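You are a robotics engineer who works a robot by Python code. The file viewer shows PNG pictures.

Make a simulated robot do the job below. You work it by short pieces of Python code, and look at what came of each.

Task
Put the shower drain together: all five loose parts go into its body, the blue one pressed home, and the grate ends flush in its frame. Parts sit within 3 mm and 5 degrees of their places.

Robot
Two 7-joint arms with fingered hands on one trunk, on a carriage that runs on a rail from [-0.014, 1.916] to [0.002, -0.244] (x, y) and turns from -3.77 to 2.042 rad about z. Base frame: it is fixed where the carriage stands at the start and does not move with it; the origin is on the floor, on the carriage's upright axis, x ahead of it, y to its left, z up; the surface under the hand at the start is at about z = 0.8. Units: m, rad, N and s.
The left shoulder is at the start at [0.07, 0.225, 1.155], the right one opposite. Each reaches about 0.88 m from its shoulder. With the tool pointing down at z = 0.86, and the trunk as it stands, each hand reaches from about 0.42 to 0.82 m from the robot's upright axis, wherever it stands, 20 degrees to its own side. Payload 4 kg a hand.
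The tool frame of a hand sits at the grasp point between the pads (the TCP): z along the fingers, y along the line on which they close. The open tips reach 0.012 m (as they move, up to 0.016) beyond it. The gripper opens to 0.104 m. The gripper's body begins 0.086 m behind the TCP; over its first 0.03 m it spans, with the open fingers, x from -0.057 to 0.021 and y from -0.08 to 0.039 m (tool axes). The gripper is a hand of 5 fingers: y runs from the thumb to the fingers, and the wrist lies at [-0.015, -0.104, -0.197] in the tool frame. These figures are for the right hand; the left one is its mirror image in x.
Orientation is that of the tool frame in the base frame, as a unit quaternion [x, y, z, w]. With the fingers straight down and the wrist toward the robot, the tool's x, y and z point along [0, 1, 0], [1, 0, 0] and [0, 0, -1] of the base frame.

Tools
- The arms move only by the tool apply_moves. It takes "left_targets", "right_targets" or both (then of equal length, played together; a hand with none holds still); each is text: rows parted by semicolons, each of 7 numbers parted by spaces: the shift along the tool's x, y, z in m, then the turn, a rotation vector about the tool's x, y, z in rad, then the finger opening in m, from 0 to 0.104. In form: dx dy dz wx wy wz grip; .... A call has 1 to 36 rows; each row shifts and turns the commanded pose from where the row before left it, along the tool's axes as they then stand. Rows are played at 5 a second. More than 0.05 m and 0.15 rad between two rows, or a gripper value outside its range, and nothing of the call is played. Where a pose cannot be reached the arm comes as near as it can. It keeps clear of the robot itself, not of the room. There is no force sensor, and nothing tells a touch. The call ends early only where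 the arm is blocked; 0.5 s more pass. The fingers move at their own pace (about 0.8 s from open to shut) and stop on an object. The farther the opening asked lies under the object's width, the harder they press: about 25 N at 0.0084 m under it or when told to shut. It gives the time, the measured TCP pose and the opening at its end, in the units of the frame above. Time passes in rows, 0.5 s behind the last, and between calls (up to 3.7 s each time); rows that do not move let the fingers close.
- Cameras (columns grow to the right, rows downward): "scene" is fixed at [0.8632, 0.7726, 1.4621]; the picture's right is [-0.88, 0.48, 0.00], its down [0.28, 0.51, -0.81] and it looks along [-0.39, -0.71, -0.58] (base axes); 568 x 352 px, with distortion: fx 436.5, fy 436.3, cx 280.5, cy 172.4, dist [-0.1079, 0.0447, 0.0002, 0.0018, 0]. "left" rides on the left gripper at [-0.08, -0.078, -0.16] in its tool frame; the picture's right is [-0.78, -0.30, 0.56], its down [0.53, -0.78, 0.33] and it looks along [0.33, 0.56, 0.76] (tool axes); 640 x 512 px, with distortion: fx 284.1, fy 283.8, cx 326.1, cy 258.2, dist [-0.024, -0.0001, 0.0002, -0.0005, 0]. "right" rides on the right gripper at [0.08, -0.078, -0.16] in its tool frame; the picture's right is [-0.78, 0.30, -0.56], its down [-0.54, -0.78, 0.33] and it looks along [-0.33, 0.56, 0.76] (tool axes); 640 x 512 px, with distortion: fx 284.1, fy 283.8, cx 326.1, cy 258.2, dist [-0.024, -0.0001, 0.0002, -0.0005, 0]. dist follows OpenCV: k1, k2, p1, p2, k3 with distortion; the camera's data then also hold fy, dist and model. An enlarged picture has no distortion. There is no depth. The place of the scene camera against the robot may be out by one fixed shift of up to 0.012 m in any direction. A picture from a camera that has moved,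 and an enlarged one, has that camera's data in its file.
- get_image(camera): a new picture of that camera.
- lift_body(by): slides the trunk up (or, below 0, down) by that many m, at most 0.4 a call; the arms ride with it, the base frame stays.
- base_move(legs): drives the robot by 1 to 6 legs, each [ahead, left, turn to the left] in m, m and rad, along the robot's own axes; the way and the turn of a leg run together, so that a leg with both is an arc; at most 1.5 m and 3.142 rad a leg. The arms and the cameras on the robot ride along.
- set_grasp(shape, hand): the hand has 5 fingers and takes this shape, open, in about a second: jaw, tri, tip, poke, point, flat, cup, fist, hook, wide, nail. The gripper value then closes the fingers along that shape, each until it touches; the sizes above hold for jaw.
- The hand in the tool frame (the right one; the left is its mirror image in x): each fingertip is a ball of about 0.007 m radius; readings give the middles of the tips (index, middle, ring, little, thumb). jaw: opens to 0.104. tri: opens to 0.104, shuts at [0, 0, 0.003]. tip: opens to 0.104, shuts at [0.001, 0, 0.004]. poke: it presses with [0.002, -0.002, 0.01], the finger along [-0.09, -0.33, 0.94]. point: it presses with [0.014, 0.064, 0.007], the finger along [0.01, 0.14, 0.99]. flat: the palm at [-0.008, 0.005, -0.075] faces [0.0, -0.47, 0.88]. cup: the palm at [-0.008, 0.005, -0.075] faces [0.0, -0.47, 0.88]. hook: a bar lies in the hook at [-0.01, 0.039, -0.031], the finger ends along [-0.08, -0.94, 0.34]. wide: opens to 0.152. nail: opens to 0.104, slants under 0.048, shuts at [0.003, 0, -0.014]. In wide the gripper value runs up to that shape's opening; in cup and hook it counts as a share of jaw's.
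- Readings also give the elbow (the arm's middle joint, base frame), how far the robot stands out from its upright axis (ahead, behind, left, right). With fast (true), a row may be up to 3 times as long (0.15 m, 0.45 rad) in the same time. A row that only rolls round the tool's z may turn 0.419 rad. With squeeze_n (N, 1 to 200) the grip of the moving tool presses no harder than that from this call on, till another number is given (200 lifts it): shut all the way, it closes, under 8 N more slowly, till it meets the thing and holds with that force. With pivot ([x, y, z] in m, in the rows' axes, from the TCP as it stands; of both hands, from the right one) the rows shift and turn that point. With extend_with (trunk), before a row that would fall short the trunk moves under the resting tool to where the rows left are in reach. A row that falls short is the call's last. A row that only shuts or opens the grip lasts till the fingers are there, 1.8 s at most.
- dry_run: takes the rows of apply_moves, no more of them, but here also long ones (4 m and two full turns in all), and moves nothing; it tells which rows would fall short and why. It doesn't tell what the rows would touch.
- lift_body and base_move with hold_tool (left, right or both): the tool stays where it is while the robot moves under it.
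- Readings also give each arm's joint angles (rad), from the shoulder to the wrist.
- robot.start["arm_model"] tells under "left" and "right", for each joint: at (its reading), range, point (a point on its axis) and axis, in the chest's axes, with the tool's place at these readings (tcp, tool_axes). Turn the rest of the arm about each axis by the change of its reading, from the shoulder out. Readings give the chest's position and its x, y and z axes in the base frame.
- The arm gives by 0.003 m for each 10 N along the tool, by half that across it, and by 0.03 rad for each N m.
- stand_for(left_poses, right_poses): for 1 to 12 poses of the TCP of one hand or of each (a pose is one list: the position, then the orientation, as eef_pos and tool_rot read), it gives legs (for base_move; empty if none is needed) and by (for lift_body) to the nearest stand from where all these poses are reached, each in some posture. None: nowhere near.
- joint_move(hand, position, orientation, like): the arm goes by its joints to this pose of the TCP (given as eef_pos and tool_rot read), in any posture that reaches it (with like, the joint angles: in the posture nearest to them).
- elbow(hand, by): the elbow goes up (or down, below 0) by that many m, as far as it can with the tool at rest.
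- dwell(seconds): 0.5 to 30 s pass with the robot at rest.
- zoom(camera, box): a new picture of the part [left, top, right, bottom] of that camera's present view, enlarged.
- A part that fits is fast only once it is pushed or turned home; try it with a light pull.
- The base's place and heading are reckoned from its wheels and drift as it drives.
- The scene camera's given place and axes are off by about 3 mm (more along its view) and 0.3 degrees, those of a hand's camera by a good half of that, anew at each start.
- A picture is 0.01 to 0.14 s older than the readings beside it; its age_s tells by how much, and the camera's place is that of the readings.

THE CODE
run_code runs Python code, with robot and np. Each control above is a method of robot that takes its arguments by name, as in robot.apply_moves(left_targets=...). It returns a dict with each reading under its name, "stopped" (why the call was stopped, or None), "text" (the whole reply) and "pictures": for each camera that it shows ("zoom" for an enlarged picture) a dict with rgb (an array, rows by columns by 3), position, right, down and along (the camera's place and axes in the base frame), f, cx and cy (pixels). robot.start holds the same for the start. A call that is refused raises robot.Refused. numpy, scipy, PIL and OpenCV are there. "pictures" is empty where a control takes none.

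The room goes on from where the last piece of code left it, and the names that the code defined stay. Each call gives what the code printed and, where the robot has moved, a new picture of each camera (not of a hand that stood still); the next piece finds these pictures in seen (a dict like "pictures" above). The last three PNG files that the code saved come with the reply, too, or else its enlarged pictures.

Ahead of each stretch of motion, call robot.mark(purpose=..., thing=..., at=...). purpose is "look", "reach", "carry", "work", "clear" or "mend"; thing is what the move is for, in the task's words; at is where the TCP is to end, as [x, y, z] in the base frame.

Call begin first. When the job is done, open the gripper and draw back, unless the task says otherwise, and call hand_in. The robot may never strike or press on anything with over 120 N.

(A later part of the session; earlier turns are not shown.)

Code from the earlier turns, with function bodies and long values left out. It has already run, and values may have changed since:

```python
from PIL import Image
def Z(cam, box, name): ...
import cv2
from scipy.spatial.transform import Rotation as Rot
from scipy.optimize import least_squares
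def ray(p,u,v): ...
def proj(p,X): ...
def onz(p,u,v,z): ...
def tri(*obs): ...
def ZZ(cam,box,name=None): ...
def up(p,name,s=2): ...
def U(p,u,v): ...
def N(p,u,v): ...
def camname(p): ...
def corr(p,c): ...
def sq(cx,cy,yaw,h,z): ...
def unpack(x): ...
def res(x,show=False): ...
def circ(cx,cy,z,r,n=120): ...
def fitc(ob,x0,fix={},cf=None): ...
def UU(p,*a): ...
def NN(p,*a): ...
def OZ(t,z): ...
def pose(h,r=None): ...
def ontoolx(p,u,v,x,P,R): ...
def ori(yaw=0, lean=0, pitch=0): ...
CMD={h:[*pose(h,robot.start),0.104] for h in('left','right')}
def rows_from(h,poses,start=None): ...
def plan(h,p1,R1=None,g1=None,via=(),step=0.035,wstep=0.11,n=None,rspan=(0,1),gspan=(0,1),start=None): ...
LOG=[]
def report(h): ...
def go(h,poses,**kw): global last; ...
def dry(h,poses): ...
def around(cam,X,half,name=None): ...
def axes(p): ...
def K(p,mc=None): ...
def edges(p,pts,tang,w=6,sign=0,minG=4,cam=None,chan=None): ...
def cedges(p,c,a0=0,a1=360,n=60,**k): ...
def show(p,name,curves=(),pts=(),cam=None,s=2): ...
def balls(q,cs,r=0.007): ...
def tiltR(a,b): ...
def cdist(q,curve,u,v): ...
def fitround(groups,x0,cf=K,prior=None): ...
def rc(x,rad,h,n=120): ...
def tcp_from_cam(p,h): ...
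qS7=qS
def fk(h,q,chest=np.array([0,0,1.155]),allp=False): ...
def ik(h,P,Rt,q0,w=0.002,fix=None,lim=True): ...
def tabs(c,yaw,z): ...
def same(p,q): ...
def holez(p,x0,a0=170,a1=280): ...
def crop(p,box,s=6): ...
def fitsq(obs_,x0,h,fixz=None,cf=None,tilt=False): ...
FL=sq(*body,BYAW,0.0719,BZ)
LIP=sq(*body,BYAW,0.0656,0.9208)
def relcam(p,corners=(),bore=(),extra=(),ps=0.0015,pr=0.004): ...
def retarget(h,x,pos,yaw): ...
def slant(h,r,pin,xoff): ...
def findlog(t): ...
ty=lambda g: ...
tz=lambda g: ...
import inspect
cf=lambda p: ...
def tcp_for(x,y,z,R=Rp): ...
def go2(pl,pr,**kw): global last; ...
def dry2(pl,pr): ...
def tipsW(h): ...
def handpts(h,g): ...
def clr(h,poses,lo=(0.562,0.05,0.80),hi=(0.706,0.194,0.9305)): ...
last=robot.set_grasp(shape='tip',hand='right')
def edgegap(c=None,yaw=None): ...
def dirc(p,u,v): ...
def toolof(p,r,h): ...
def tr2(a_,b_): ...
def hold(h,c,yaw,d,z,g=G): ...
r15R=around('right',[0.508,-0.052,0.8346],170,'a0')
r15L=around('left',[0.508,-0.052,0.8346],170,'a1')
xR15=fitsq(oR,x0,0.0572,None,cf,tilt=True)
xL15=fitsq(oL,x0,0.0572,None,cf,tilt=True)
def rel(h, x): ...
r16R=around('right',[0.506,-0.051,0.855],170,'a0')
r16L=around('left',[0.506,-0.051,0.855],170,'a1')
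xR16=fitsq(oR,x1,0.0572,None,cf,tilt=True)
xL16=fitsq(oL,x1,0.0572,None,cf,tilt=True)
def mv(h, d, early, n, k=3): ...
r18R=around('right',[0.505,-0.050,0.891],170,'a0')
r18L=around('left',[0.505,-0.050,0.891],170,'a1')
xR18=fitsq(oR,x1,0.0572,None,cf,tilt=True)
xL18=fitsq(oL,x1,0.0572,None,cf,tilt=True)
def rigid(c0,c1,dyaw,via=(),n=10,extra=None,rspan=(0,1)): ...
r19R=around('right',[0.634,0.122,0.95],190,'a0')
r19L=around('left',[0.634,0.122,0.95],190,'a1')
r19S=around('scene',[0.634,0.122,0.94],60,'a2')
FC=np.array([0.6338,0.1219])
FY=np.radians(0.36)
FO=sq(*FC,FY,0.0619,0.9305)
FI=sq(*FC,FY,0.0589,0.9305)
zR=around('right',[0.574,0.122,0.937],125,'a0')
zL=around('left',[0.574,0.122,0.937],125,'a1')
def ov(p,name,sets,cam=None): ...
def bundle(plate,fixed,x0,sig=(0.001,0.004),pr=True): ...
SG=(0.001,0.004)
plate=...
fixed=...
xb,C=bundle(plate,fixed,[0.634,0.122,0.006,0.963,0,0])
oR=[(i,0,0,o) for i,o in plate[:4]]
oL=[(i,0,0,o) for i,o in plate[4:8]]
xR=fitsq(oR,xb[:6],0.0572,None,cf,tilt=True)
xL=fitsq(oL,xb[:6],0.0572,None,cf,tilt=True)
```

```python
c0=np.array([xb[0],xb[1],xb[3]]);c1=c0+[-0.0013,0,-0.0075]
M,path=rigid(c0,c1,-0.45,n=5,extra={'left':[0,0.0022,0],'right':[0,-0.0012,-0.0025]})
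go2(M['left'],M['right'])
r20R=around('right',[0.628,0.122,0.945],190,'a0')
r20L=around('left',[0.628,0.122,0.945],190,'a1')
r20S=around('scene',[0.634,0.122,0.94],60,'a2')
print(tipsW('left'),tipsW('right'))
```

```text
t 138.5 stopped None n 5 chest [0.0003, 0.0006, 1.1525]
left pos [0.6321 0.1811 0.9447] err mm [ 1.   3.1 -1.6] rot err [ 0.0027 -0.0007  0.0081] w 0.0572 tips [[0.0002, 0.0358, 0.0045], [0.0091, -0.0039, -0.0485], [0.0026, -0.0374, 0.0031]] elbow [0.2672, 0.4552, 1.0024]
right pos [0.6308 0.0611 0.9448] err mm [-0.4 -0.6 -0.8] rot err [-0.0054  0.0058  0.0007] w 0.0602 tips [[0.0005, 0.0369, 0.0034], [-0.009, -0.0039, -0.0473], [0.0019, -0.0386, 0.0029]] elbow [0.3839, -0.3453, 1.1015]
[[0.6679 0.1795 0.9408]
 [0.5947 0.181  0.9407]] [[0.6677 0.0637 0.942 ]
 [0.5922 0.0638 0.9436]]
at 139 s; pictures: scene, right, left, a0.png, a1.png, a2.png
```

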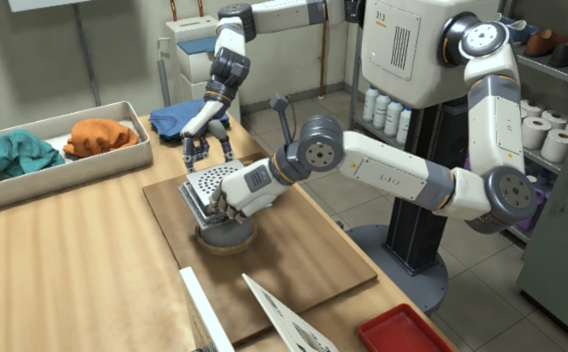

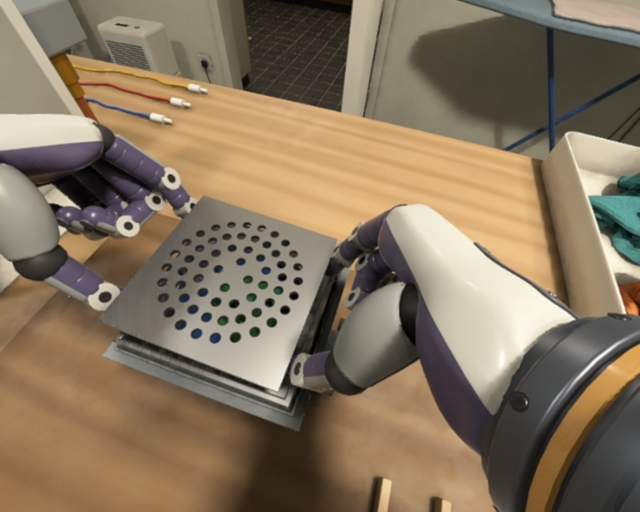

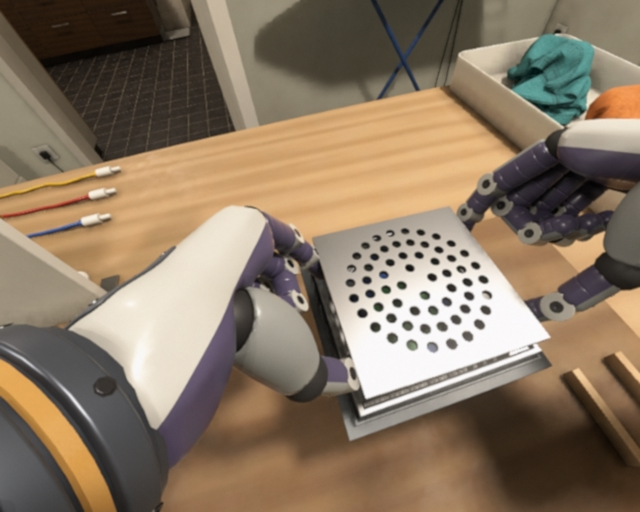

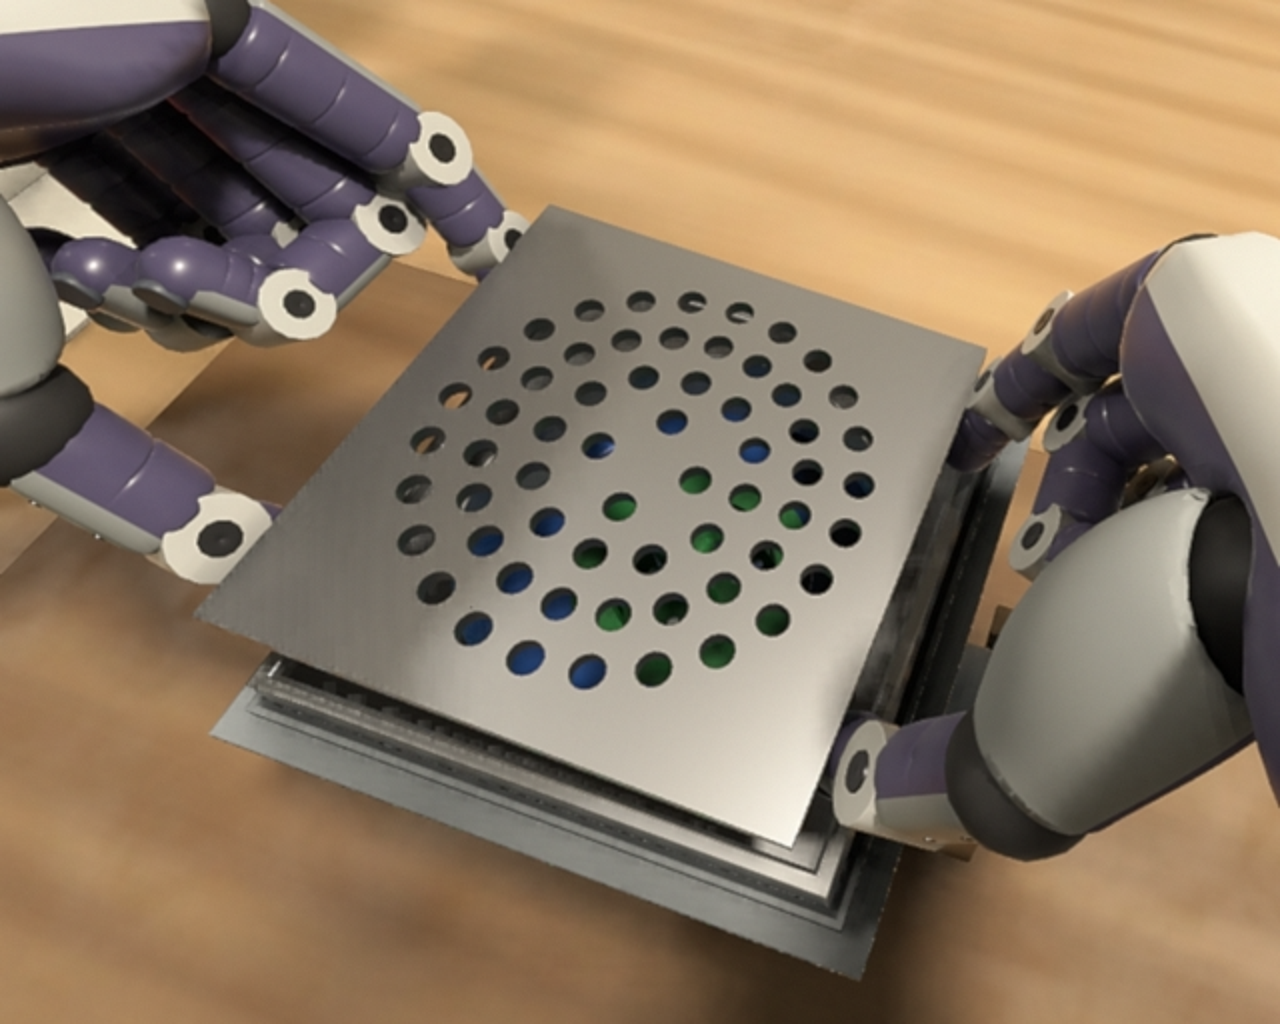

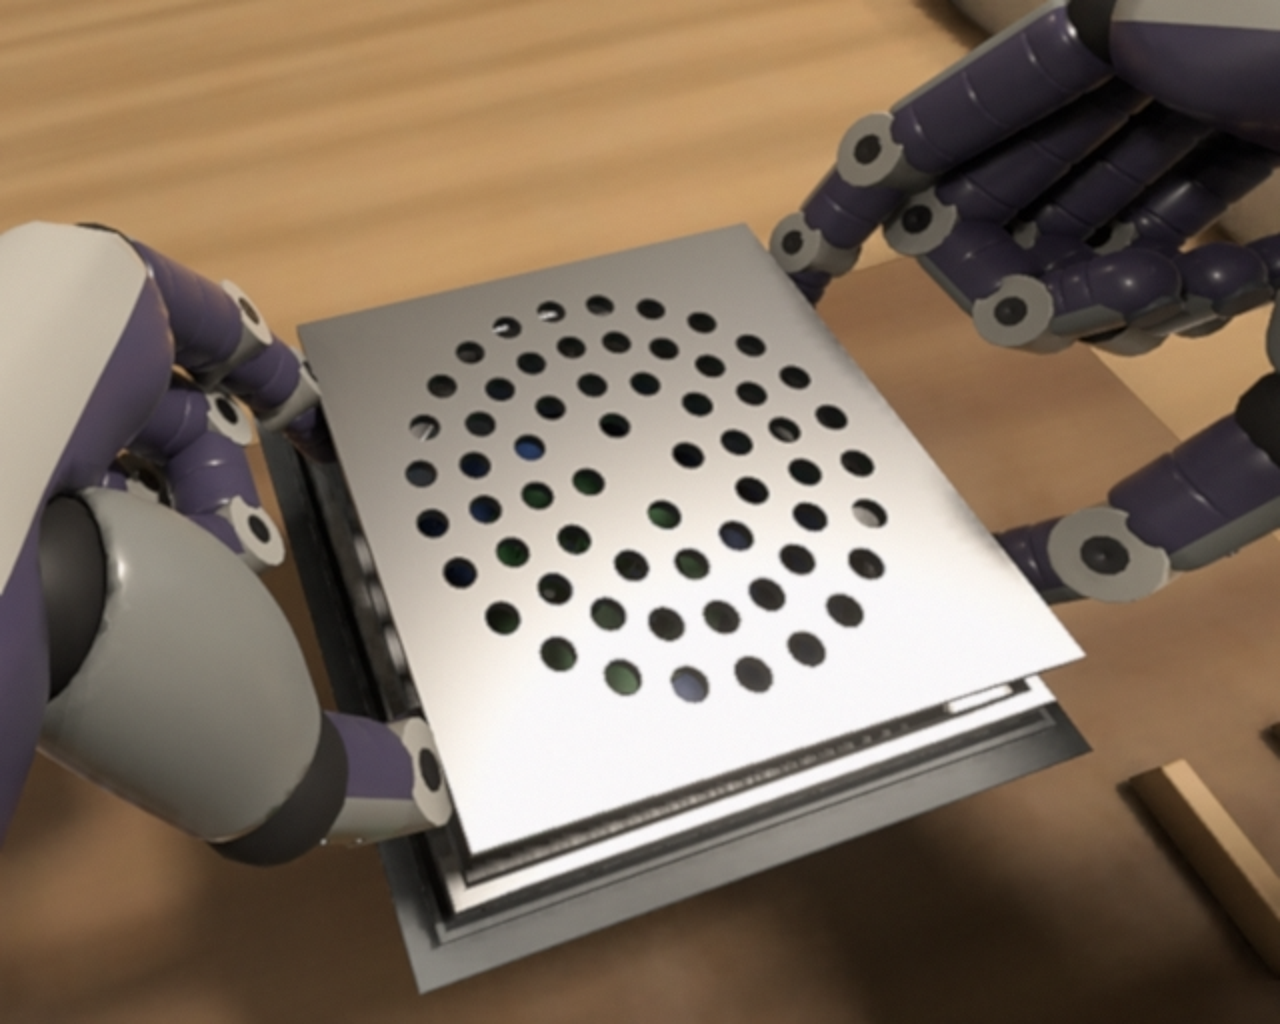

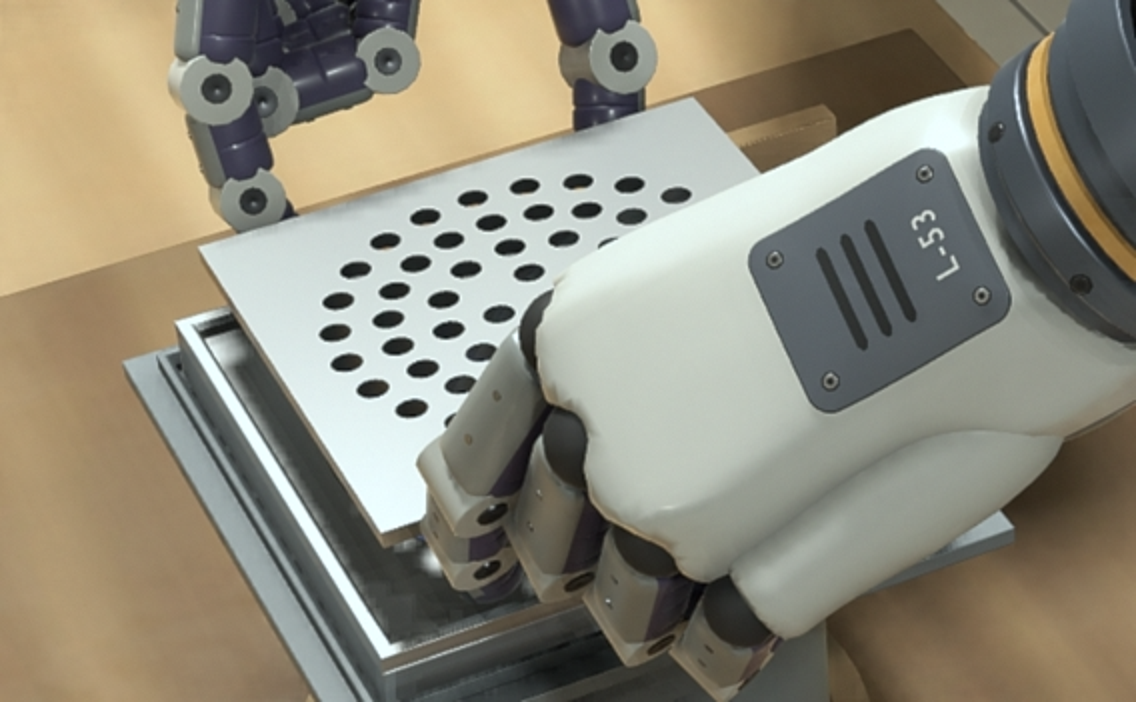

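```python
plate=[(3,U(r20R,551,205)),(0,U(r20R,987,349)),(2,U(r20R,194,615)),(1,U(r20R,793,847)),
       (3,U(r20L,298,326)),(0,U(r20L,746,224)),(1,U(r20L,1085,655)),(2,U(r20L,471,853)),
       (0,U(r20S,198,247)),(1,U(r20S,694,97)),(3,U(r20S,381,534))]
fixed=[(FL[2],U(r20R,209,735)),(FL[1],U(r20R,861,980)),(FO[2],U(r20R,248,685)),(FO[1],U(r20R,828,898)),(FI[1],U(r20R,818,871)),
       (FL[2],U(r20L,421,994)),(FL[1],U(r20L,1092,749)),(FO[2],U(r20L,455,911)),(FO[1],U(r20L,1056,700)),(FI[2],U(r20L,467,885)),(FI[1],U(r20L,1030,688))]
xb,C=bundle(plate,fixed,[0.634,0.122,0.006,0.955,0,0])
xb2,C2=bundle(plate[:8],fixed,[0.634,0.122,0.006,0.955,0,0])
Rf=Rot.from_euler('z',FY).as_matrix()
print(((C-[*FC,0.9305])@Rf*1000).round(1))
oR=[(i,0,0,o) for i,o in plate[:4]];oL=[(i,0,0,o) for i,o in plate[4:8]]
xR=fitsq(oR,xb[:6],0.0572,None,cf,tilt=True);xL=fitsq(oL,xb[:6],0.0572,None,cf,tilt=True)
rel('left',xL);rel('right',xR)
for h,x in(('left',xL),('right',xR)):
    Ro=tiltR(x[4],x[5])@Rot.from_euler('z',x[2]).as_matrix();T=(tipsW(h)-[x[0],x[1],x[3]])@Ro
    Rb=tiltR(xb[4],xb[5])@Rot.from_euler('z',xb[2]).as_matrix();W=T@Rb.T+[xb[0],xb[1],xb[3]]
    print(h,'tips vs frame',((W-[*FC,0.9305])@Rf*1000).round(1).tolist())
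print(CMD['left'][0],CMD['right'][0])
```

```text
plate-frame mm [-0.88  0.68] top z 0.9549 yaw-frame -0.85 tilt [2.65 1.04] rms 0.81 sd mm [0.09 0.13 0.16]
cam corr [ 0.4  0.5 -1.1  0.6 -1.1 -1.   0.6  1.6  0.3  0.7 -0.9  0.4]
plate-frame mm [-0.92  0.67] top z 0.955 yaw-frame -0.8 tilt [2.74 0.98] rms 0.84 sd mm [0.12 0.15 0.28]
cam corr [ 0.2  0.5 -1.1  0.8 -2.1 -0.6  0.5  1.5  0.3  1.1 -1.5  0.7]
[[ 55.4 -57.3  20.7]
 [-58.9 -55.6  22.8]
 [-57.2  58.6  28.1]
 [ 57.2  57.   26. ]]
sq [ 0.6324  0.1221 -0.0067  0.9557  0.0496  0.0171] yaw deg -0.38 tilt [2.84 0.98] rms 0.28
sq [ 0.6321  0.1208 -0.0088  0.9546  0.0467  0.0194] yaw deg -0.51 tilt [2.67 1.11] rms 0.28
left tips in plate frame mm [[35.7, 58.4, -15.9], [-37.6, 59.2, -17.5]]
right tips in plate frame mm [[35.9, -58.8, -10.2], [-39.6, -59.1, -9.9]]
left tips vs frame [[35.4, 59.2, 10.6], [-37.8, 61.1, 10.4]]
right tips vs frame [[33.9, -58.1, 10.8], [-41.6, -57.3, 12.5]]
[0.6311 0.178  0.9463] [0.6312 0.0617 0.9456]
at 139 s; pictures: none, as the robot has not moved
```

```python
def rel2(h,x,p,rd,xb=None):
    P,R=tcp_from_cam(p) if len(inspect.signature(tcp_from_cam).parameters)==1 else tcp_from_cam(p,h)
    T=np.array([P+R@np.array(rd[h+'_fingertips'][i]) for i in(0,4)])
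    Ro=tiltR(x[4],x[5])@Rot.from_euler('z',x[2]).as_matrix();T=(T-[x[0],x[1],x[3]])@Ro
    print(h,'tcp(pic)-tcp(read)',((P-np.array(rd[h+'_eef_pos']))*1000).round(1),'tips in plate',(T*1000).round(1).tolist())
    if xb is not None:
        Rb=tiltR(xb[4],xb[5])@Rot.from_euler('z',xb[2]).as_matrix();W=T@Rb.T+[xb[0],xb[1],xb[3]]
        print('   vs frame',((W-[*FC,0.9305])@Rf*1000).round(1).tolist())
try:
    rel2('left',xL15,r15L,LOG[-5]);rel2('right',xR15,r15R,LOG[-5])
    rel2('left',xL16,r16L,LOG[-4]);rel2('right',xR16,r16R,LOG[-4])
    rel2('left',xL18,r18L,LOG[-3]);rel2('right',xR18,r18R,LOG[-3])
    rel2('left',xL,r20L,last,xb);rel2('right',xR,r20R,last,xb)
except Exception as e: print(repr(e))
```

```text
ValueError('too many values to unpack (expected 2)')
at 139 s; pictures: none, as the robot has not moved
```

```python
# camera pose in the tool frame, from the start readings
CT={}
for h in('left','right'):
    Ms=[]
    for r in LOG:
        if h in r.get('pictures',{}):
            p=r['pictures'][h];P=np.array(r[h+'_eef_pos']);R=Rot.from_quat(r[h+'_tool_rot']).as_matrix()
            Ms.append((R.T@(np.array(p['position'])-P),R.T@np.array([p['right'],p['down'],p['along']]).T))
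    t=np.array([m[0] for m in Ms]);print(h,len(Ms),np.median(t,0),t.std(0))
    CT[h]=(np.median(t,0),Rot.from_matrix([m[1] for m in Ms]).mean().as_matrix())
def toolpic(p,h):
    R=np.array([p['right'],p['down'],p['along']]).T@CT[h][1].T
    return np.array(p['position'])-R@CT[h][0],R
def rel2(h,x,p,rd,xb=None):
    P,R=toolpic(p,h)
    T=np.array([P+R@np.array(rd[h+'_fingertips'][i]) for i in(0,4)])
    Ro=tiltR(x[4],x[5])@Rot.from_euler('z',x[2]).as_matrix();T=(T-[x[0],x[1],x[3]])@Ro
    print(h,'tcp(pic)-tcp(read)',((P-np.array(rd[h+'_eef_pos']))*1000).round(1),'tips in plate',(T*1000).round(1).tolist())
    if xb is not None:
        Rb=tiltR(xb[4],xb[5])@Rot.from_euler('z',xb[2]).as_matrix();W=T@Rb.T+[xb[0],xb[1],xb[3]]
        print('   vs frame',((W-[*FC,0.9305])@Rf*1000).round(1).tolist())
print([r['time_s'] for r in LOG[-5:]])
rel2('left',xL15,r15L,LOG[-5]);rel2('right',xR15,r15R,LOG[-5])
rel2('left',xL16,r16L,LOG[-4]);rel2('right',xR16,r16R,LOG[-4])
rel2('left',xL18,r18L,LOG[-3]);rel2('right',xR18,r18R,LOG[-3])
rel2('left',xL,r20L,last,xb);rel2('right',xR,r20R,last,xb)
```

```text
numpy/_core/fromnumeric.py:3860: RuntimeWarning: Mean of empty slice.
  return _methods._mean(a, axis=axis, dtype=dtype,
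numpy/_core/_methods.py:144: RuntimeWarning: invalid value encountered in scalar divide
  ret = ret.dtype.type(ret / rcount)
numpy/_core/_methods.py:222: RuntimeWarning: Degrees of freedom <= 0 for slice
  ret = _var(a, axis=axis, dtype=dtype, out=out, ddof=ddof,
numpy/_core/_methods.py:180: RuntimeWarning: invalid value encountered in divide
  arrmean = um.true_divide(arrmean, div, out=arrmean,
numpy/_core/_methods.py:214: RuntimeWarning: invalid value encountered in scalar divide
  ret = ret.dtype.type(ret / rcount)
left 0 nan nan
Traceback (most recent call last):
  File "code123", line 10, in <module>
    CT[h]=(np.median(t,0),Rot.from_matrix([m[1] for m in Ms]).mean().as_matrix())
                          ~~~~~~~~~~~~~~~^^^^^^^^^^^^^^^^^^^^
ValueError: Expected `matrix` to have shape (3, 3) or (N, 3, 3), got (0,)
at 139 s; pictures: none, as the robot has not moved
```

```python
CT={}
for h in('left','right'):
    r=robot.start;p=r['pictures'][h];P=np.array(r[h+'_eef_pos']);R=Rot.from_quat(r[h+'_tool_rot']).as_matrix()
    CT[h]=(R.T@(np.array(p['position'])-P),R.T@np.array([p['right'],p['down'],p['along']]).T);print(CT[h][0])
def toolpic(p,h):
    R=np.array([p['right'],p['down'],p['along']]).T@np.linalg.inv(CT[h][1])
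    return np.array(p['position'])-R@CT[h][0],R
def rel2(h,x,p,rd,xb=None):
    P,R=toolpic(p,h)
    T=np.array([P+R@np.array(rd[h+'_fingertips'][i]) for i in(0,4)])
    Ro=tiltR(x[4],x[5])@Rot.from_euler('z',x[2]).as_matrix();T=(T-[x[0],x[1],x[3]])@Ro
    print(h,'tcp(pic)-tcp(read)',((P-np.array(rd[h+'_eef_pos']))*1000).round(1),'tips in plate',(T*1000).round(1).tolist())
    if xb is not None:
        Rb=tiltR(xb[4],xb[5])@Rot.from_euler('z',xb[2]).as_matrix();W=T@Rb.T+[xb[0],xb[1],xb[3]]
        print('   vs frame',((W-[*FC,0.9305])@Rf*1000).round(1).tolist())
print([r['time_s'] for r in LOG[-5:]])
rel2('left',xL15,r15L,LOG[-5]);rel2('right',xR15,r15R,LOG[-5])
rel2('left',xL16,r16L,LOG[-4]);rel2('right',xR16,r16R,LOG[-4])
rel2('left',xL18,r18L,LOG[-3]);rel2('right',xR18,r18R,LOG[-3])
rel2('left',xL,r20L,last,xb);rel2('right',xR,r20R,last,xb)
```

```text
[-0.0811 -0.0771 -0.1595]
[ 0.0809 -0.0772 -0.1604]
[128.0, 129.8, 131.7, 137.1, 138.5]
left tcp(pic)-tcp(read) [0.2 0.3 0.7] tips in plate [[38.5, 60.8, -9.3], [-37.2, 61.8, -9.0]]
right tcp(pic)-tcp(read) [-1.6 -1.2 -0.5] tips in plate [[36.9, -60.3, -12.2], [-39.1, -61.2, -11.2]]
left tcp(pic)-tcp(read) [-0.8  0.2  0.5] tips in plate [[37.2, 56.7, -16.3], [-34.6, 56.8, -17.5]]
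right tcp(pic)-tcp(read) [-1.5 -1.  -0.8] tips in plate [[35.9, -60.5, -9.3], [-38.3, -62.2, -9.4]]
left tcp(pic)-tcp(read) [ 0.1  2.6 -0. ] tips in plate [[35.9, 57.6, -16.6], [-35.6, 57.2, -17.2]]
right tcp(pic)-tcp(read) [-1.1 -1.5 -0.8] tips in plate [[36.4, -59.2, -10.8], [-37.8, -60.2, -11.0]]
left tcp(pic)-tcp(read) [ 0.2 -1.6 -0.2] tips in plate [[35.9, 56.6, -15.8], [-37.3, 57.7, -17.7]]
   vs frame [[35.6, 57.4, 10.6], [-37.6, 59.7, 10.1]]
right tcp(pic)-tcp(read) [ 0.2 -1.2 -0.7] tips in plate [[36.1, -60.0, -10.8], [-39.5, -60.3, -10.6]]
   vs frame [[34.1, -59.3, 10.2], [-41.4, -58.5, 11.8]]
at 139 s; pictures: none, as the robot has not moved
```

```python
c0=np.array([xb[0],xb[1],xb[3]]);c1=c0+[0.0011,0,-0.0012]
M,path=rigid(c0,c1,0.7,n=3)
def part(M,dl,dr,n,dzl=0,dzr=0,yl=0,yr=0):
    for h,d,dz_,yy in(('left',dl,dzl,yl),('right',-dr,dzr,yr)):
        p,Rr,g=M[h][-1] if M[h] else CMD[h]
        M[h]=M[h]+[(p+np.array([-d*np.sin(FY),d*np.cos(FY),dz_])*(i+1)/n,Rot.from_euler('z',yy*(i+1)/n,degrees=True).as_matrix()@Rr,g) for i in range(n)]
    return M
M=part(M,0.0022,0.0022,3,0,-0.0005,0,0.6)
go2(M['left'],M['right'])
r21R=around('right',[0.628,0.122,0.945],190,'a0')
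r21L=around('left',[0.628,0.122,0.945],190,'a1')
r21S=around('scene',[0.634,0.122,0.94],60,'a2')
```

```text
t 139.9 stopped None n 6 chest [0.0003, 0.0005, 1.1525]
left pos [0.6326 0.1805 0.9436] err mm [ 1.1  0.4 -1.5] rot err [-0.      0.     -0.0014] w 0.0572 tips [[0.0002, 0.0358, 0.0045], [0.0091, -0.0039, -0.0485], [0.0016, -0.0372, 0.0036]] elbow [0.2672, 0.4552, 1.0024]
right pos [0.6337 0.0598 0.9439] err mm [ 0.7  0.3 -0. ] rot err [-0.001   0.0021 -0.0039] w 0.0603 tips [[0.0005, 0.0369, 0.0034], [-0.009, -0.0039, -0.0473], [0.0016, -0.0376, 0.0028]] elbow [0.3839, -0.3453, 1.1015]
at 140 s; pictures: scene, a0.png, a1.png, a2.png
```

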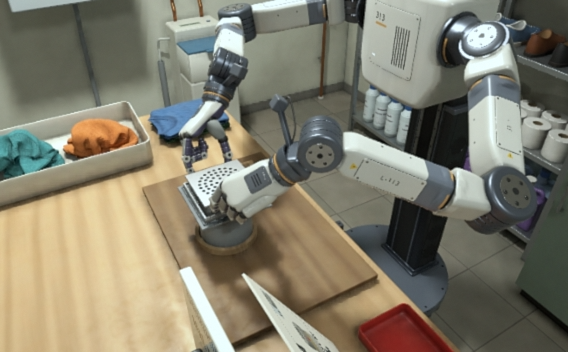

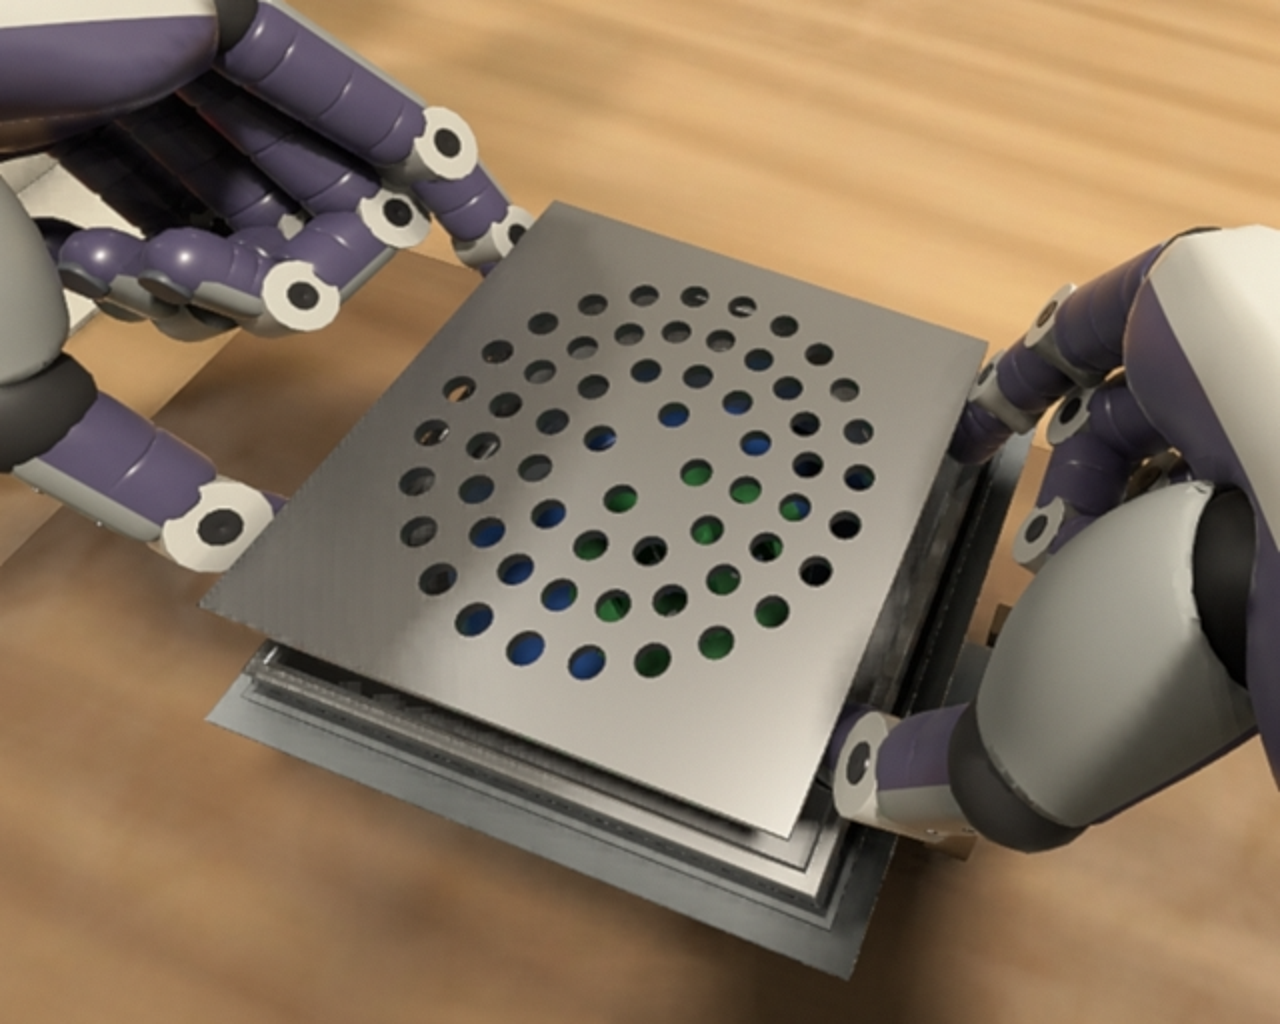

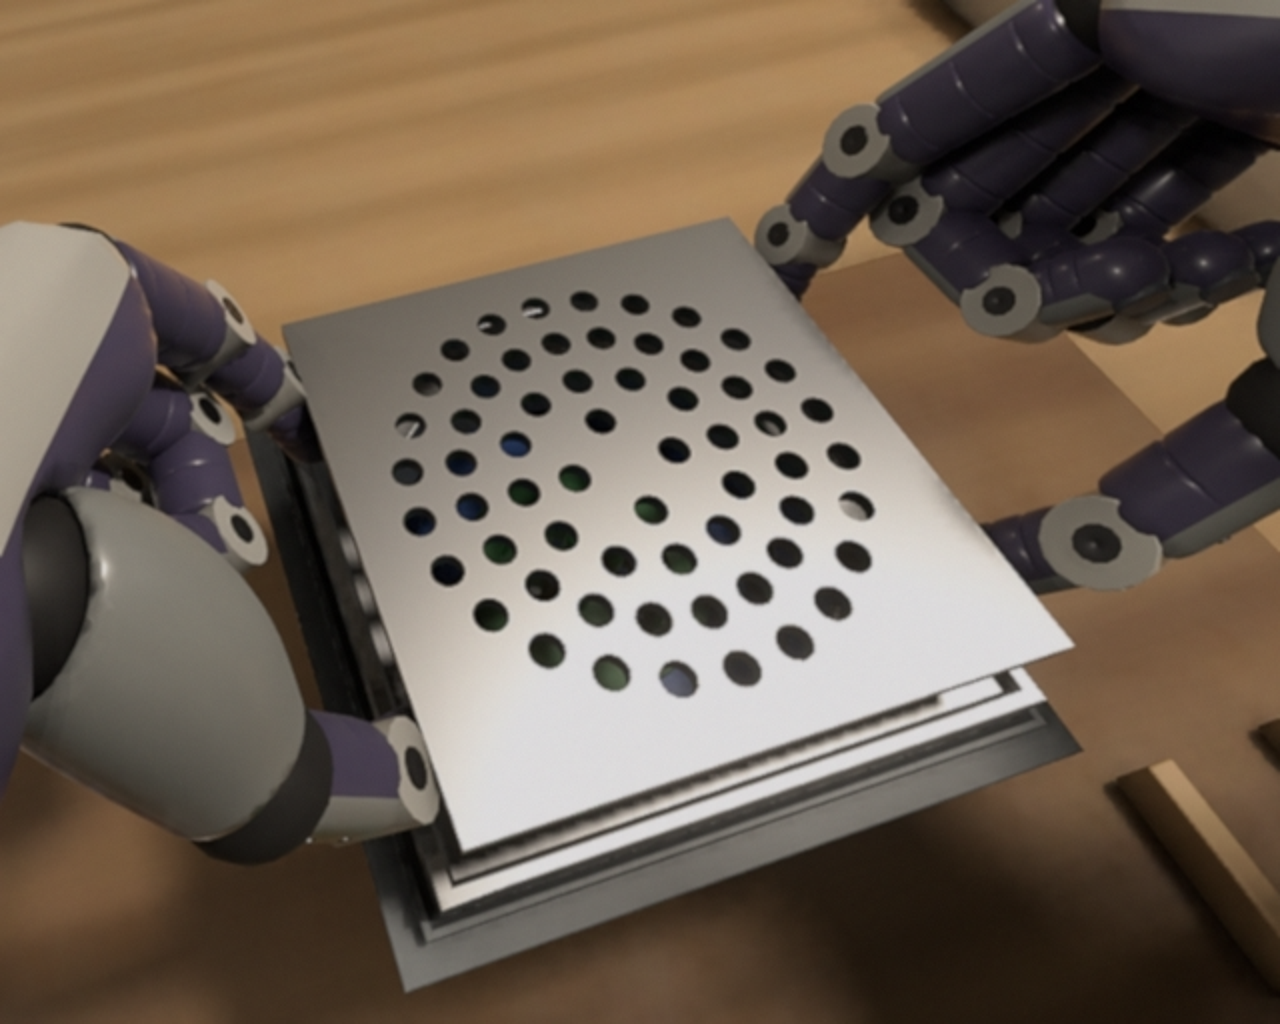

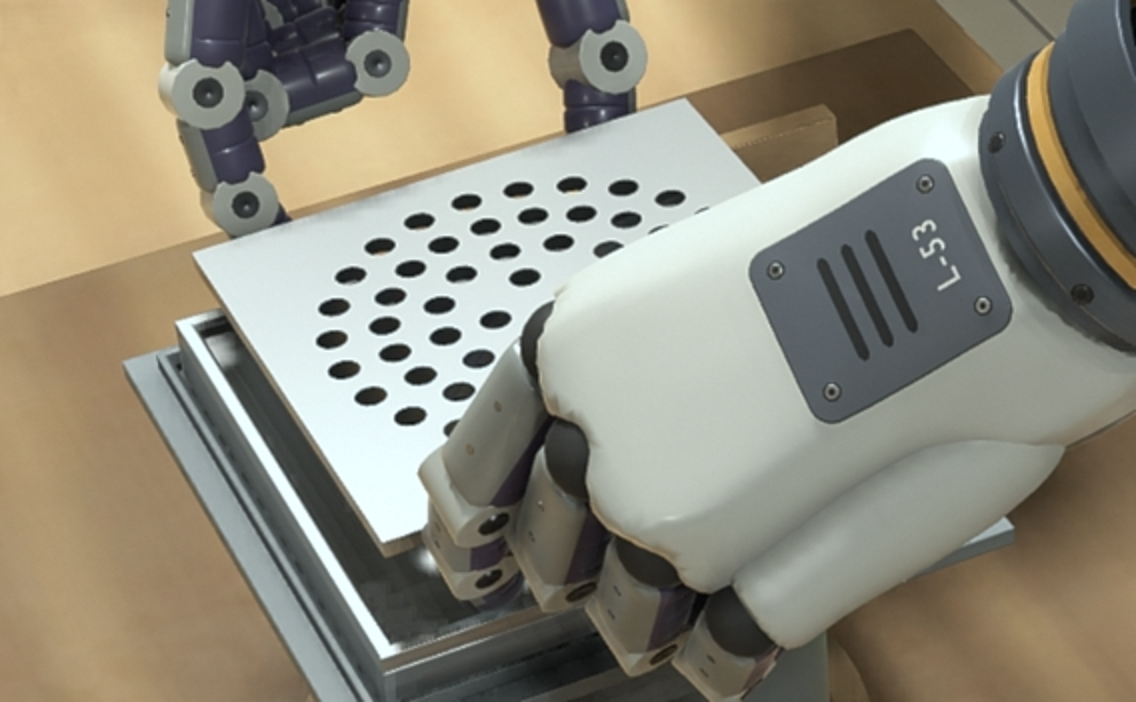

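```python
plate=[(3,U(r21R,556,200)),(0,U(r21R,989,342)),(2,U(r21R,198,604)),(1,U(r21R,790,837)),
       (3,U(r21L,282,326)),(0,U(r21L,728,217)),(1,U(r21L,1075,645)),(2,U(r21L,463,852)),
       (0,U(r21S,192,254)),(1,U(r21S,684,99)),(3,U(r21S,381,544))]
fixed=[(FL[2],U(r21R,205,719)),(FL[1],U(r21R,849,980)),(FO[2],U(r21R,243,670)),(FO[1],U(r21R,816,898)),(FI[1],U(r21R,806,870)),
       (FL[2],U(r21L,407,993)),(FL[1],U(r21L,1083,750)),(FO[2],U(r21L,442,910)),(FO[1],U(r21L,1046,699)),(FI[2],U(r21L,454,885)),(FI[1],U(r21L,1020,687))]
xb,C=bundle(plate,fixed,[0.634,0.122,0.006,0.955,0,0])
xb2,C2=bundle(plate[:8],fixed,[0.634,0.122,0.006,0.955,0,0])
print(((C-[*FC,0.9305])@Rf*1000).round(1))
oR=[(i,0,0,o) for i,o in plate[:4]];oL=[(i,0,0,o) for i,o in plate[4:8]]
xR=fitsq(oR,xb[:6],0.0572,None,cf,tilt=True);xL=fitsq(oL,xb[:6],0.0572,None,cf,tilt=True)
rel2('left',xL,r21L,last,xb);rel2('right',xR,r21R,last,xb)
print(CMD['left'][0],CMD['right'][0])
```

```text
plate-frame mm [0.12 0.56] top z 0.9538 yaw-frame -0.06 tilt [2.06 1.3 ] rms 0.83 sd mm [0.09 0.13 0.16]
cam corr [ 0.1 -0.4 -1.4 -2.3  0.1  0.5  0.8 -0.2 -0.9 -1.   1.5 -1.9]
plate-frame mm [-0.02  0.62] top z 0.9541 yaw-frame 0.02 tilt [2.04 1.19] rms 0.81 sd mm [0.12 0.14 0.28]
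cam corr [-0.2 -0.4 -1.2 -2.9 -1.8  1.2  0.4 -0.2 -0.8 -0.9 -0.2 -1.5]
[[ 57.2 -56.6  20. ]
 [-57.1 -56.6  22.5]
 [-57.   57.8  26.7]
 [ 57.4  57.7  24.1]]
sq [0.6339 0.1233 0.0063 0.9552 0.0414 0.0218] yaw deg 0.36 tilt [2.37 1.25] rms 0.25
sq [0.6333 0.123  0.0074 0.955  0.0379 0.0224] yaw deg 0.42 tilt [2.17 1.28] rms 0.3
left tcp(pic)-tcp(read) [0.4 2.  0.4] tips in plate [[36.3, 57.0, -16.3], [-36.6, 57.9, -18.0]]
   vs frame [[36.2, 58.1, 8.3], [-36.8, 59.1, 8.3]]
right tcp(pic)-tcp(read) [-0.4  0.4  0. ] tips in plate [[36.1, -60.5, -10.8], [-38.4, -61.6, -10.9]]
   vs frame [[35.9, -59.6, 9.5], [-38.6, -60.6, 11.0]]
[0.6315 0.1801 0.9451] [0.633  0.0595 0.9439]
at 140 s; pictures: none, as the robot has not moved
```

```python
M=part({'left':[],'right':[]},0.0082,0.0065,8,0.0005,-0.0008,-0.3,0)
go2(M['left'],M['right'])
r22R=around('right',[0.628,0.122,0.935],190,'a0')
r22L=around('left',[0.628,0.122,0.935],190,'a1')
r22S=around('scene',[0.634,0.122,0.94],60,'a2')
```

```text
t 142.0 stopped None n 8 chest [-0.0001, 0.0003, 1.1561]
left pos [0.632  0.1885 0.9463] err mm [0.6 0.2 0.7] rot err [ 0.0013 -0.0021  0.0015] w 0.0591 tips [[0.0005, 0.0369, 0.0045], [0.0086, -0.0042, -0.0468], [-0.0004, -0.0379, 0.0031]] elbow [0.2613, 0.4637, 1.0096]
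right pos [0.6345 0.0538 0.9439] err mm [1.4 0.8 0.8] rot err [-0.001   0.0021 -0.0039] w 0.0602 tips [[0.0005, 0.0369, 0.0034], [-0.009, -0.0039, -0.0473], [-0.0004, -0.0377, 0.003]] elbow [0.3811, -0.3491, 1.1072]
at 142 s; pictures: scene, right, left, a0.png, a1.png, a2.png
```

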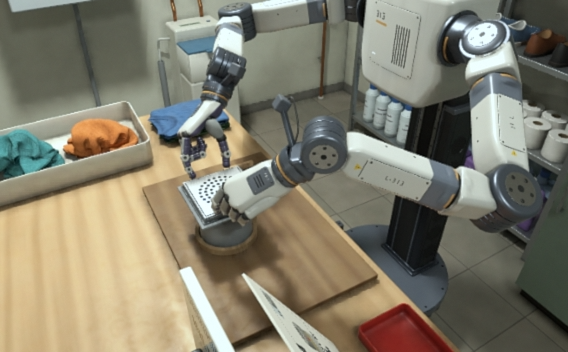

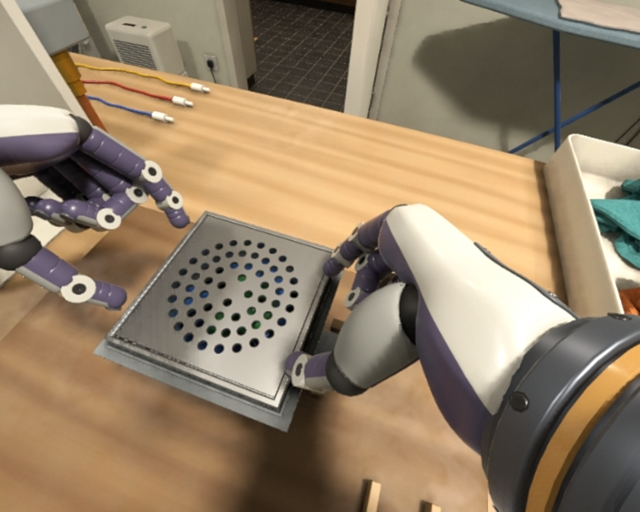

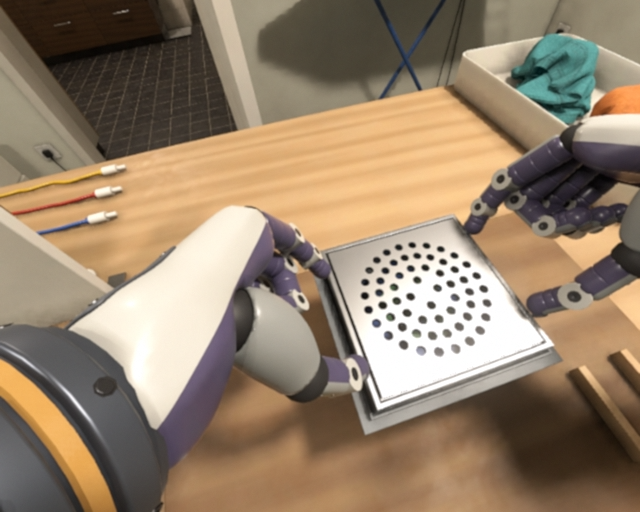

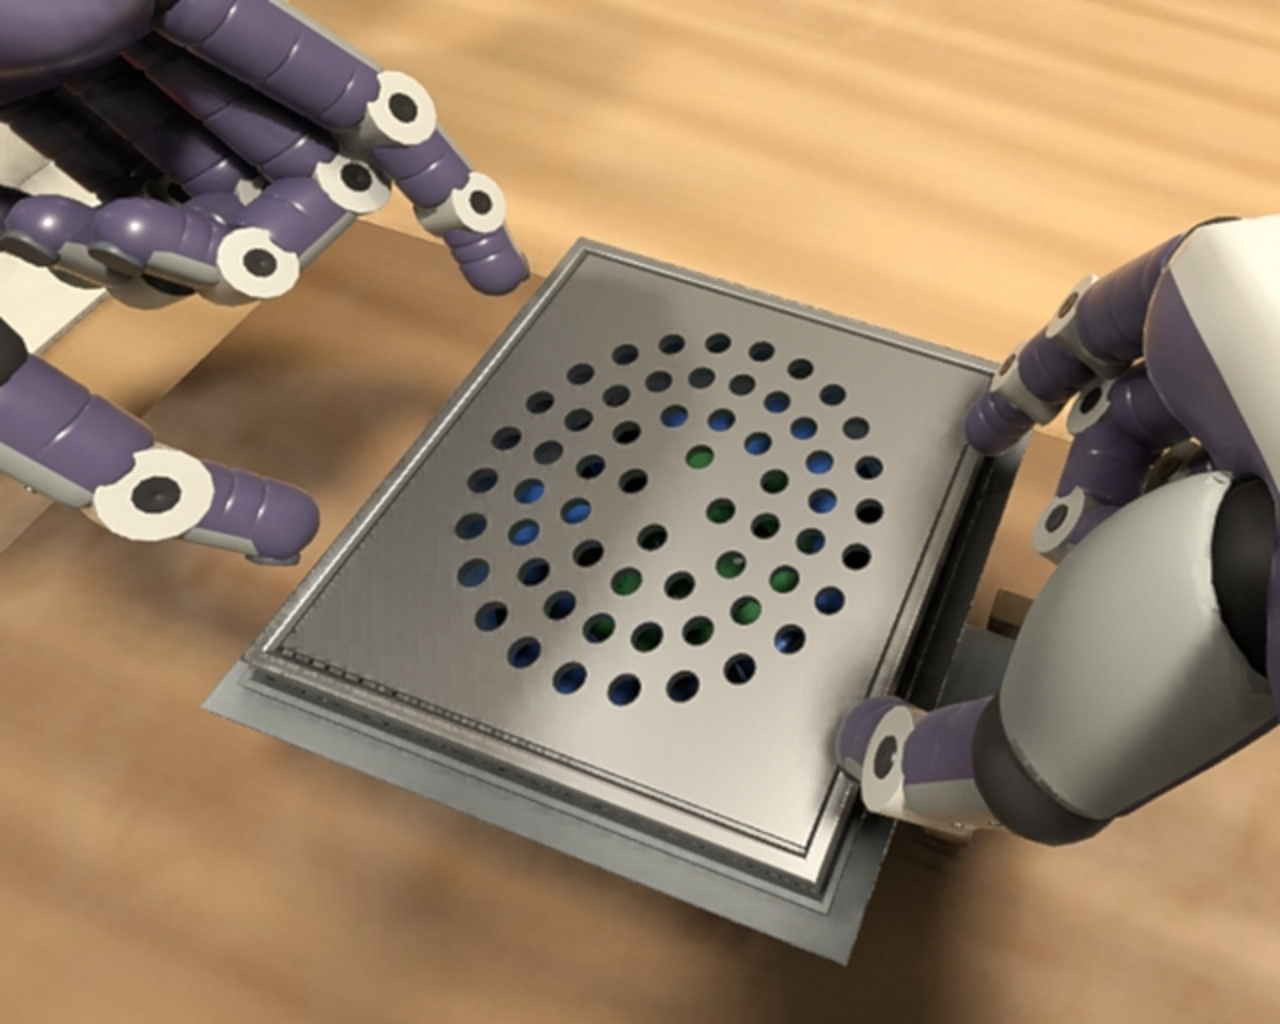

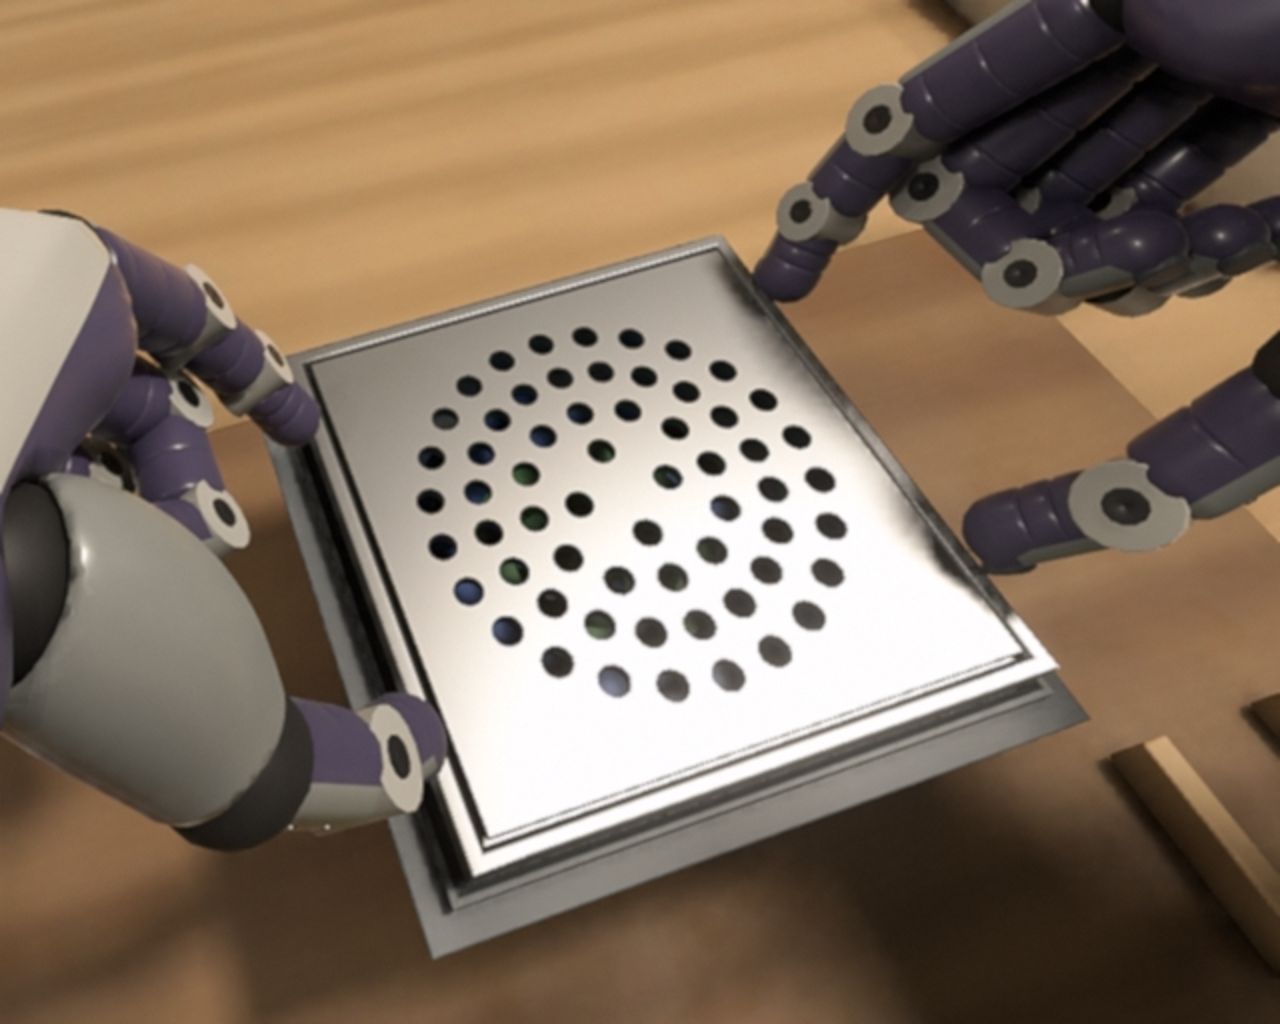

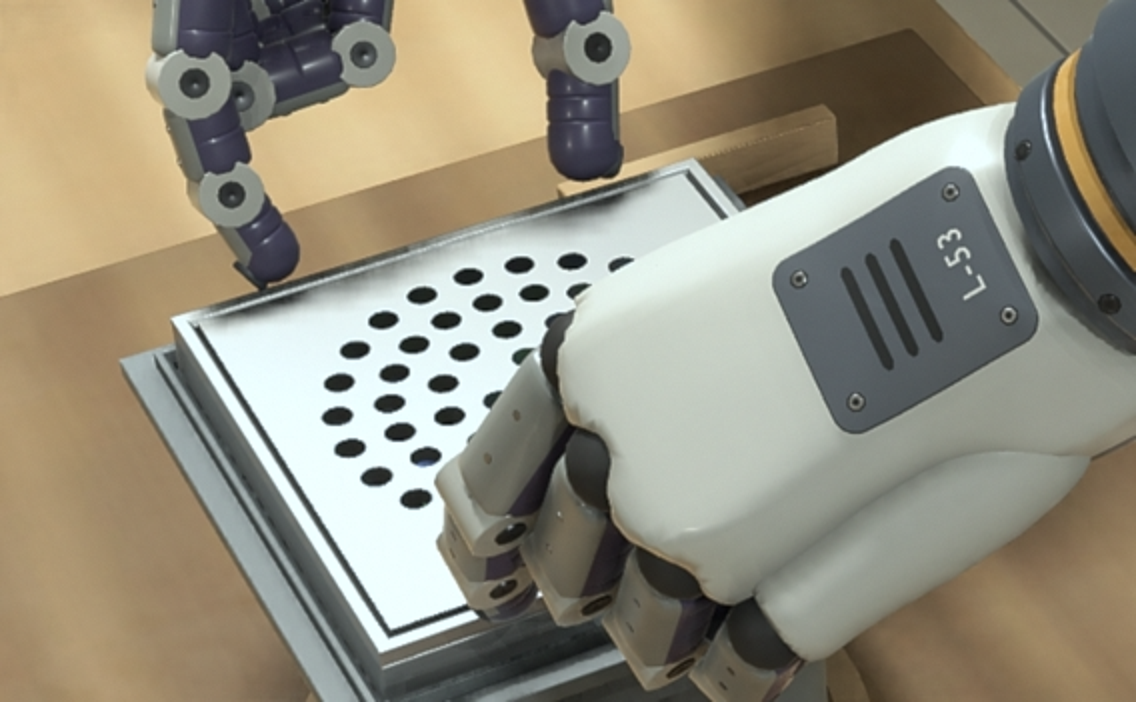

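```python
tiles=[]
for cam,i in(('right',3),('right',2),('right',1),('left',0),('left',1),('left',2),('left',3),('scene',0),('scene',3)):
    X=sq(0.6338,0.121,FY,0.0575,0.9305)[i]
    z=around(cam,X,53 if cam!='scene' else 47)
    u,v=proj(cf(z),X)[0];im=cv2.resize(z['rgb'],None,fx=2,fy=2,interpolation=cv2.INTER_CUBIC)
    cu,cv_=int(2*u),int(2*v);H_,W_=im.shape[:2];cu=int(np.clip(cu,210,W_-210));cv_=int(np.clip(cv_,170,H_-170))
    t=im[cv_-170:cv_+170,cu-210:cu+210].copy();cv2.putText(t,f'{cam} {i}',(5,20),0,0.7,(255,0,0),2);tiles.append(t)
Image.fromarray(np.vstack([np.hstack(tiles[k:k+3]) for k in(0,3,6)])).save('a0.png')
```

```text
at 142 s; pictures: a0.png
```

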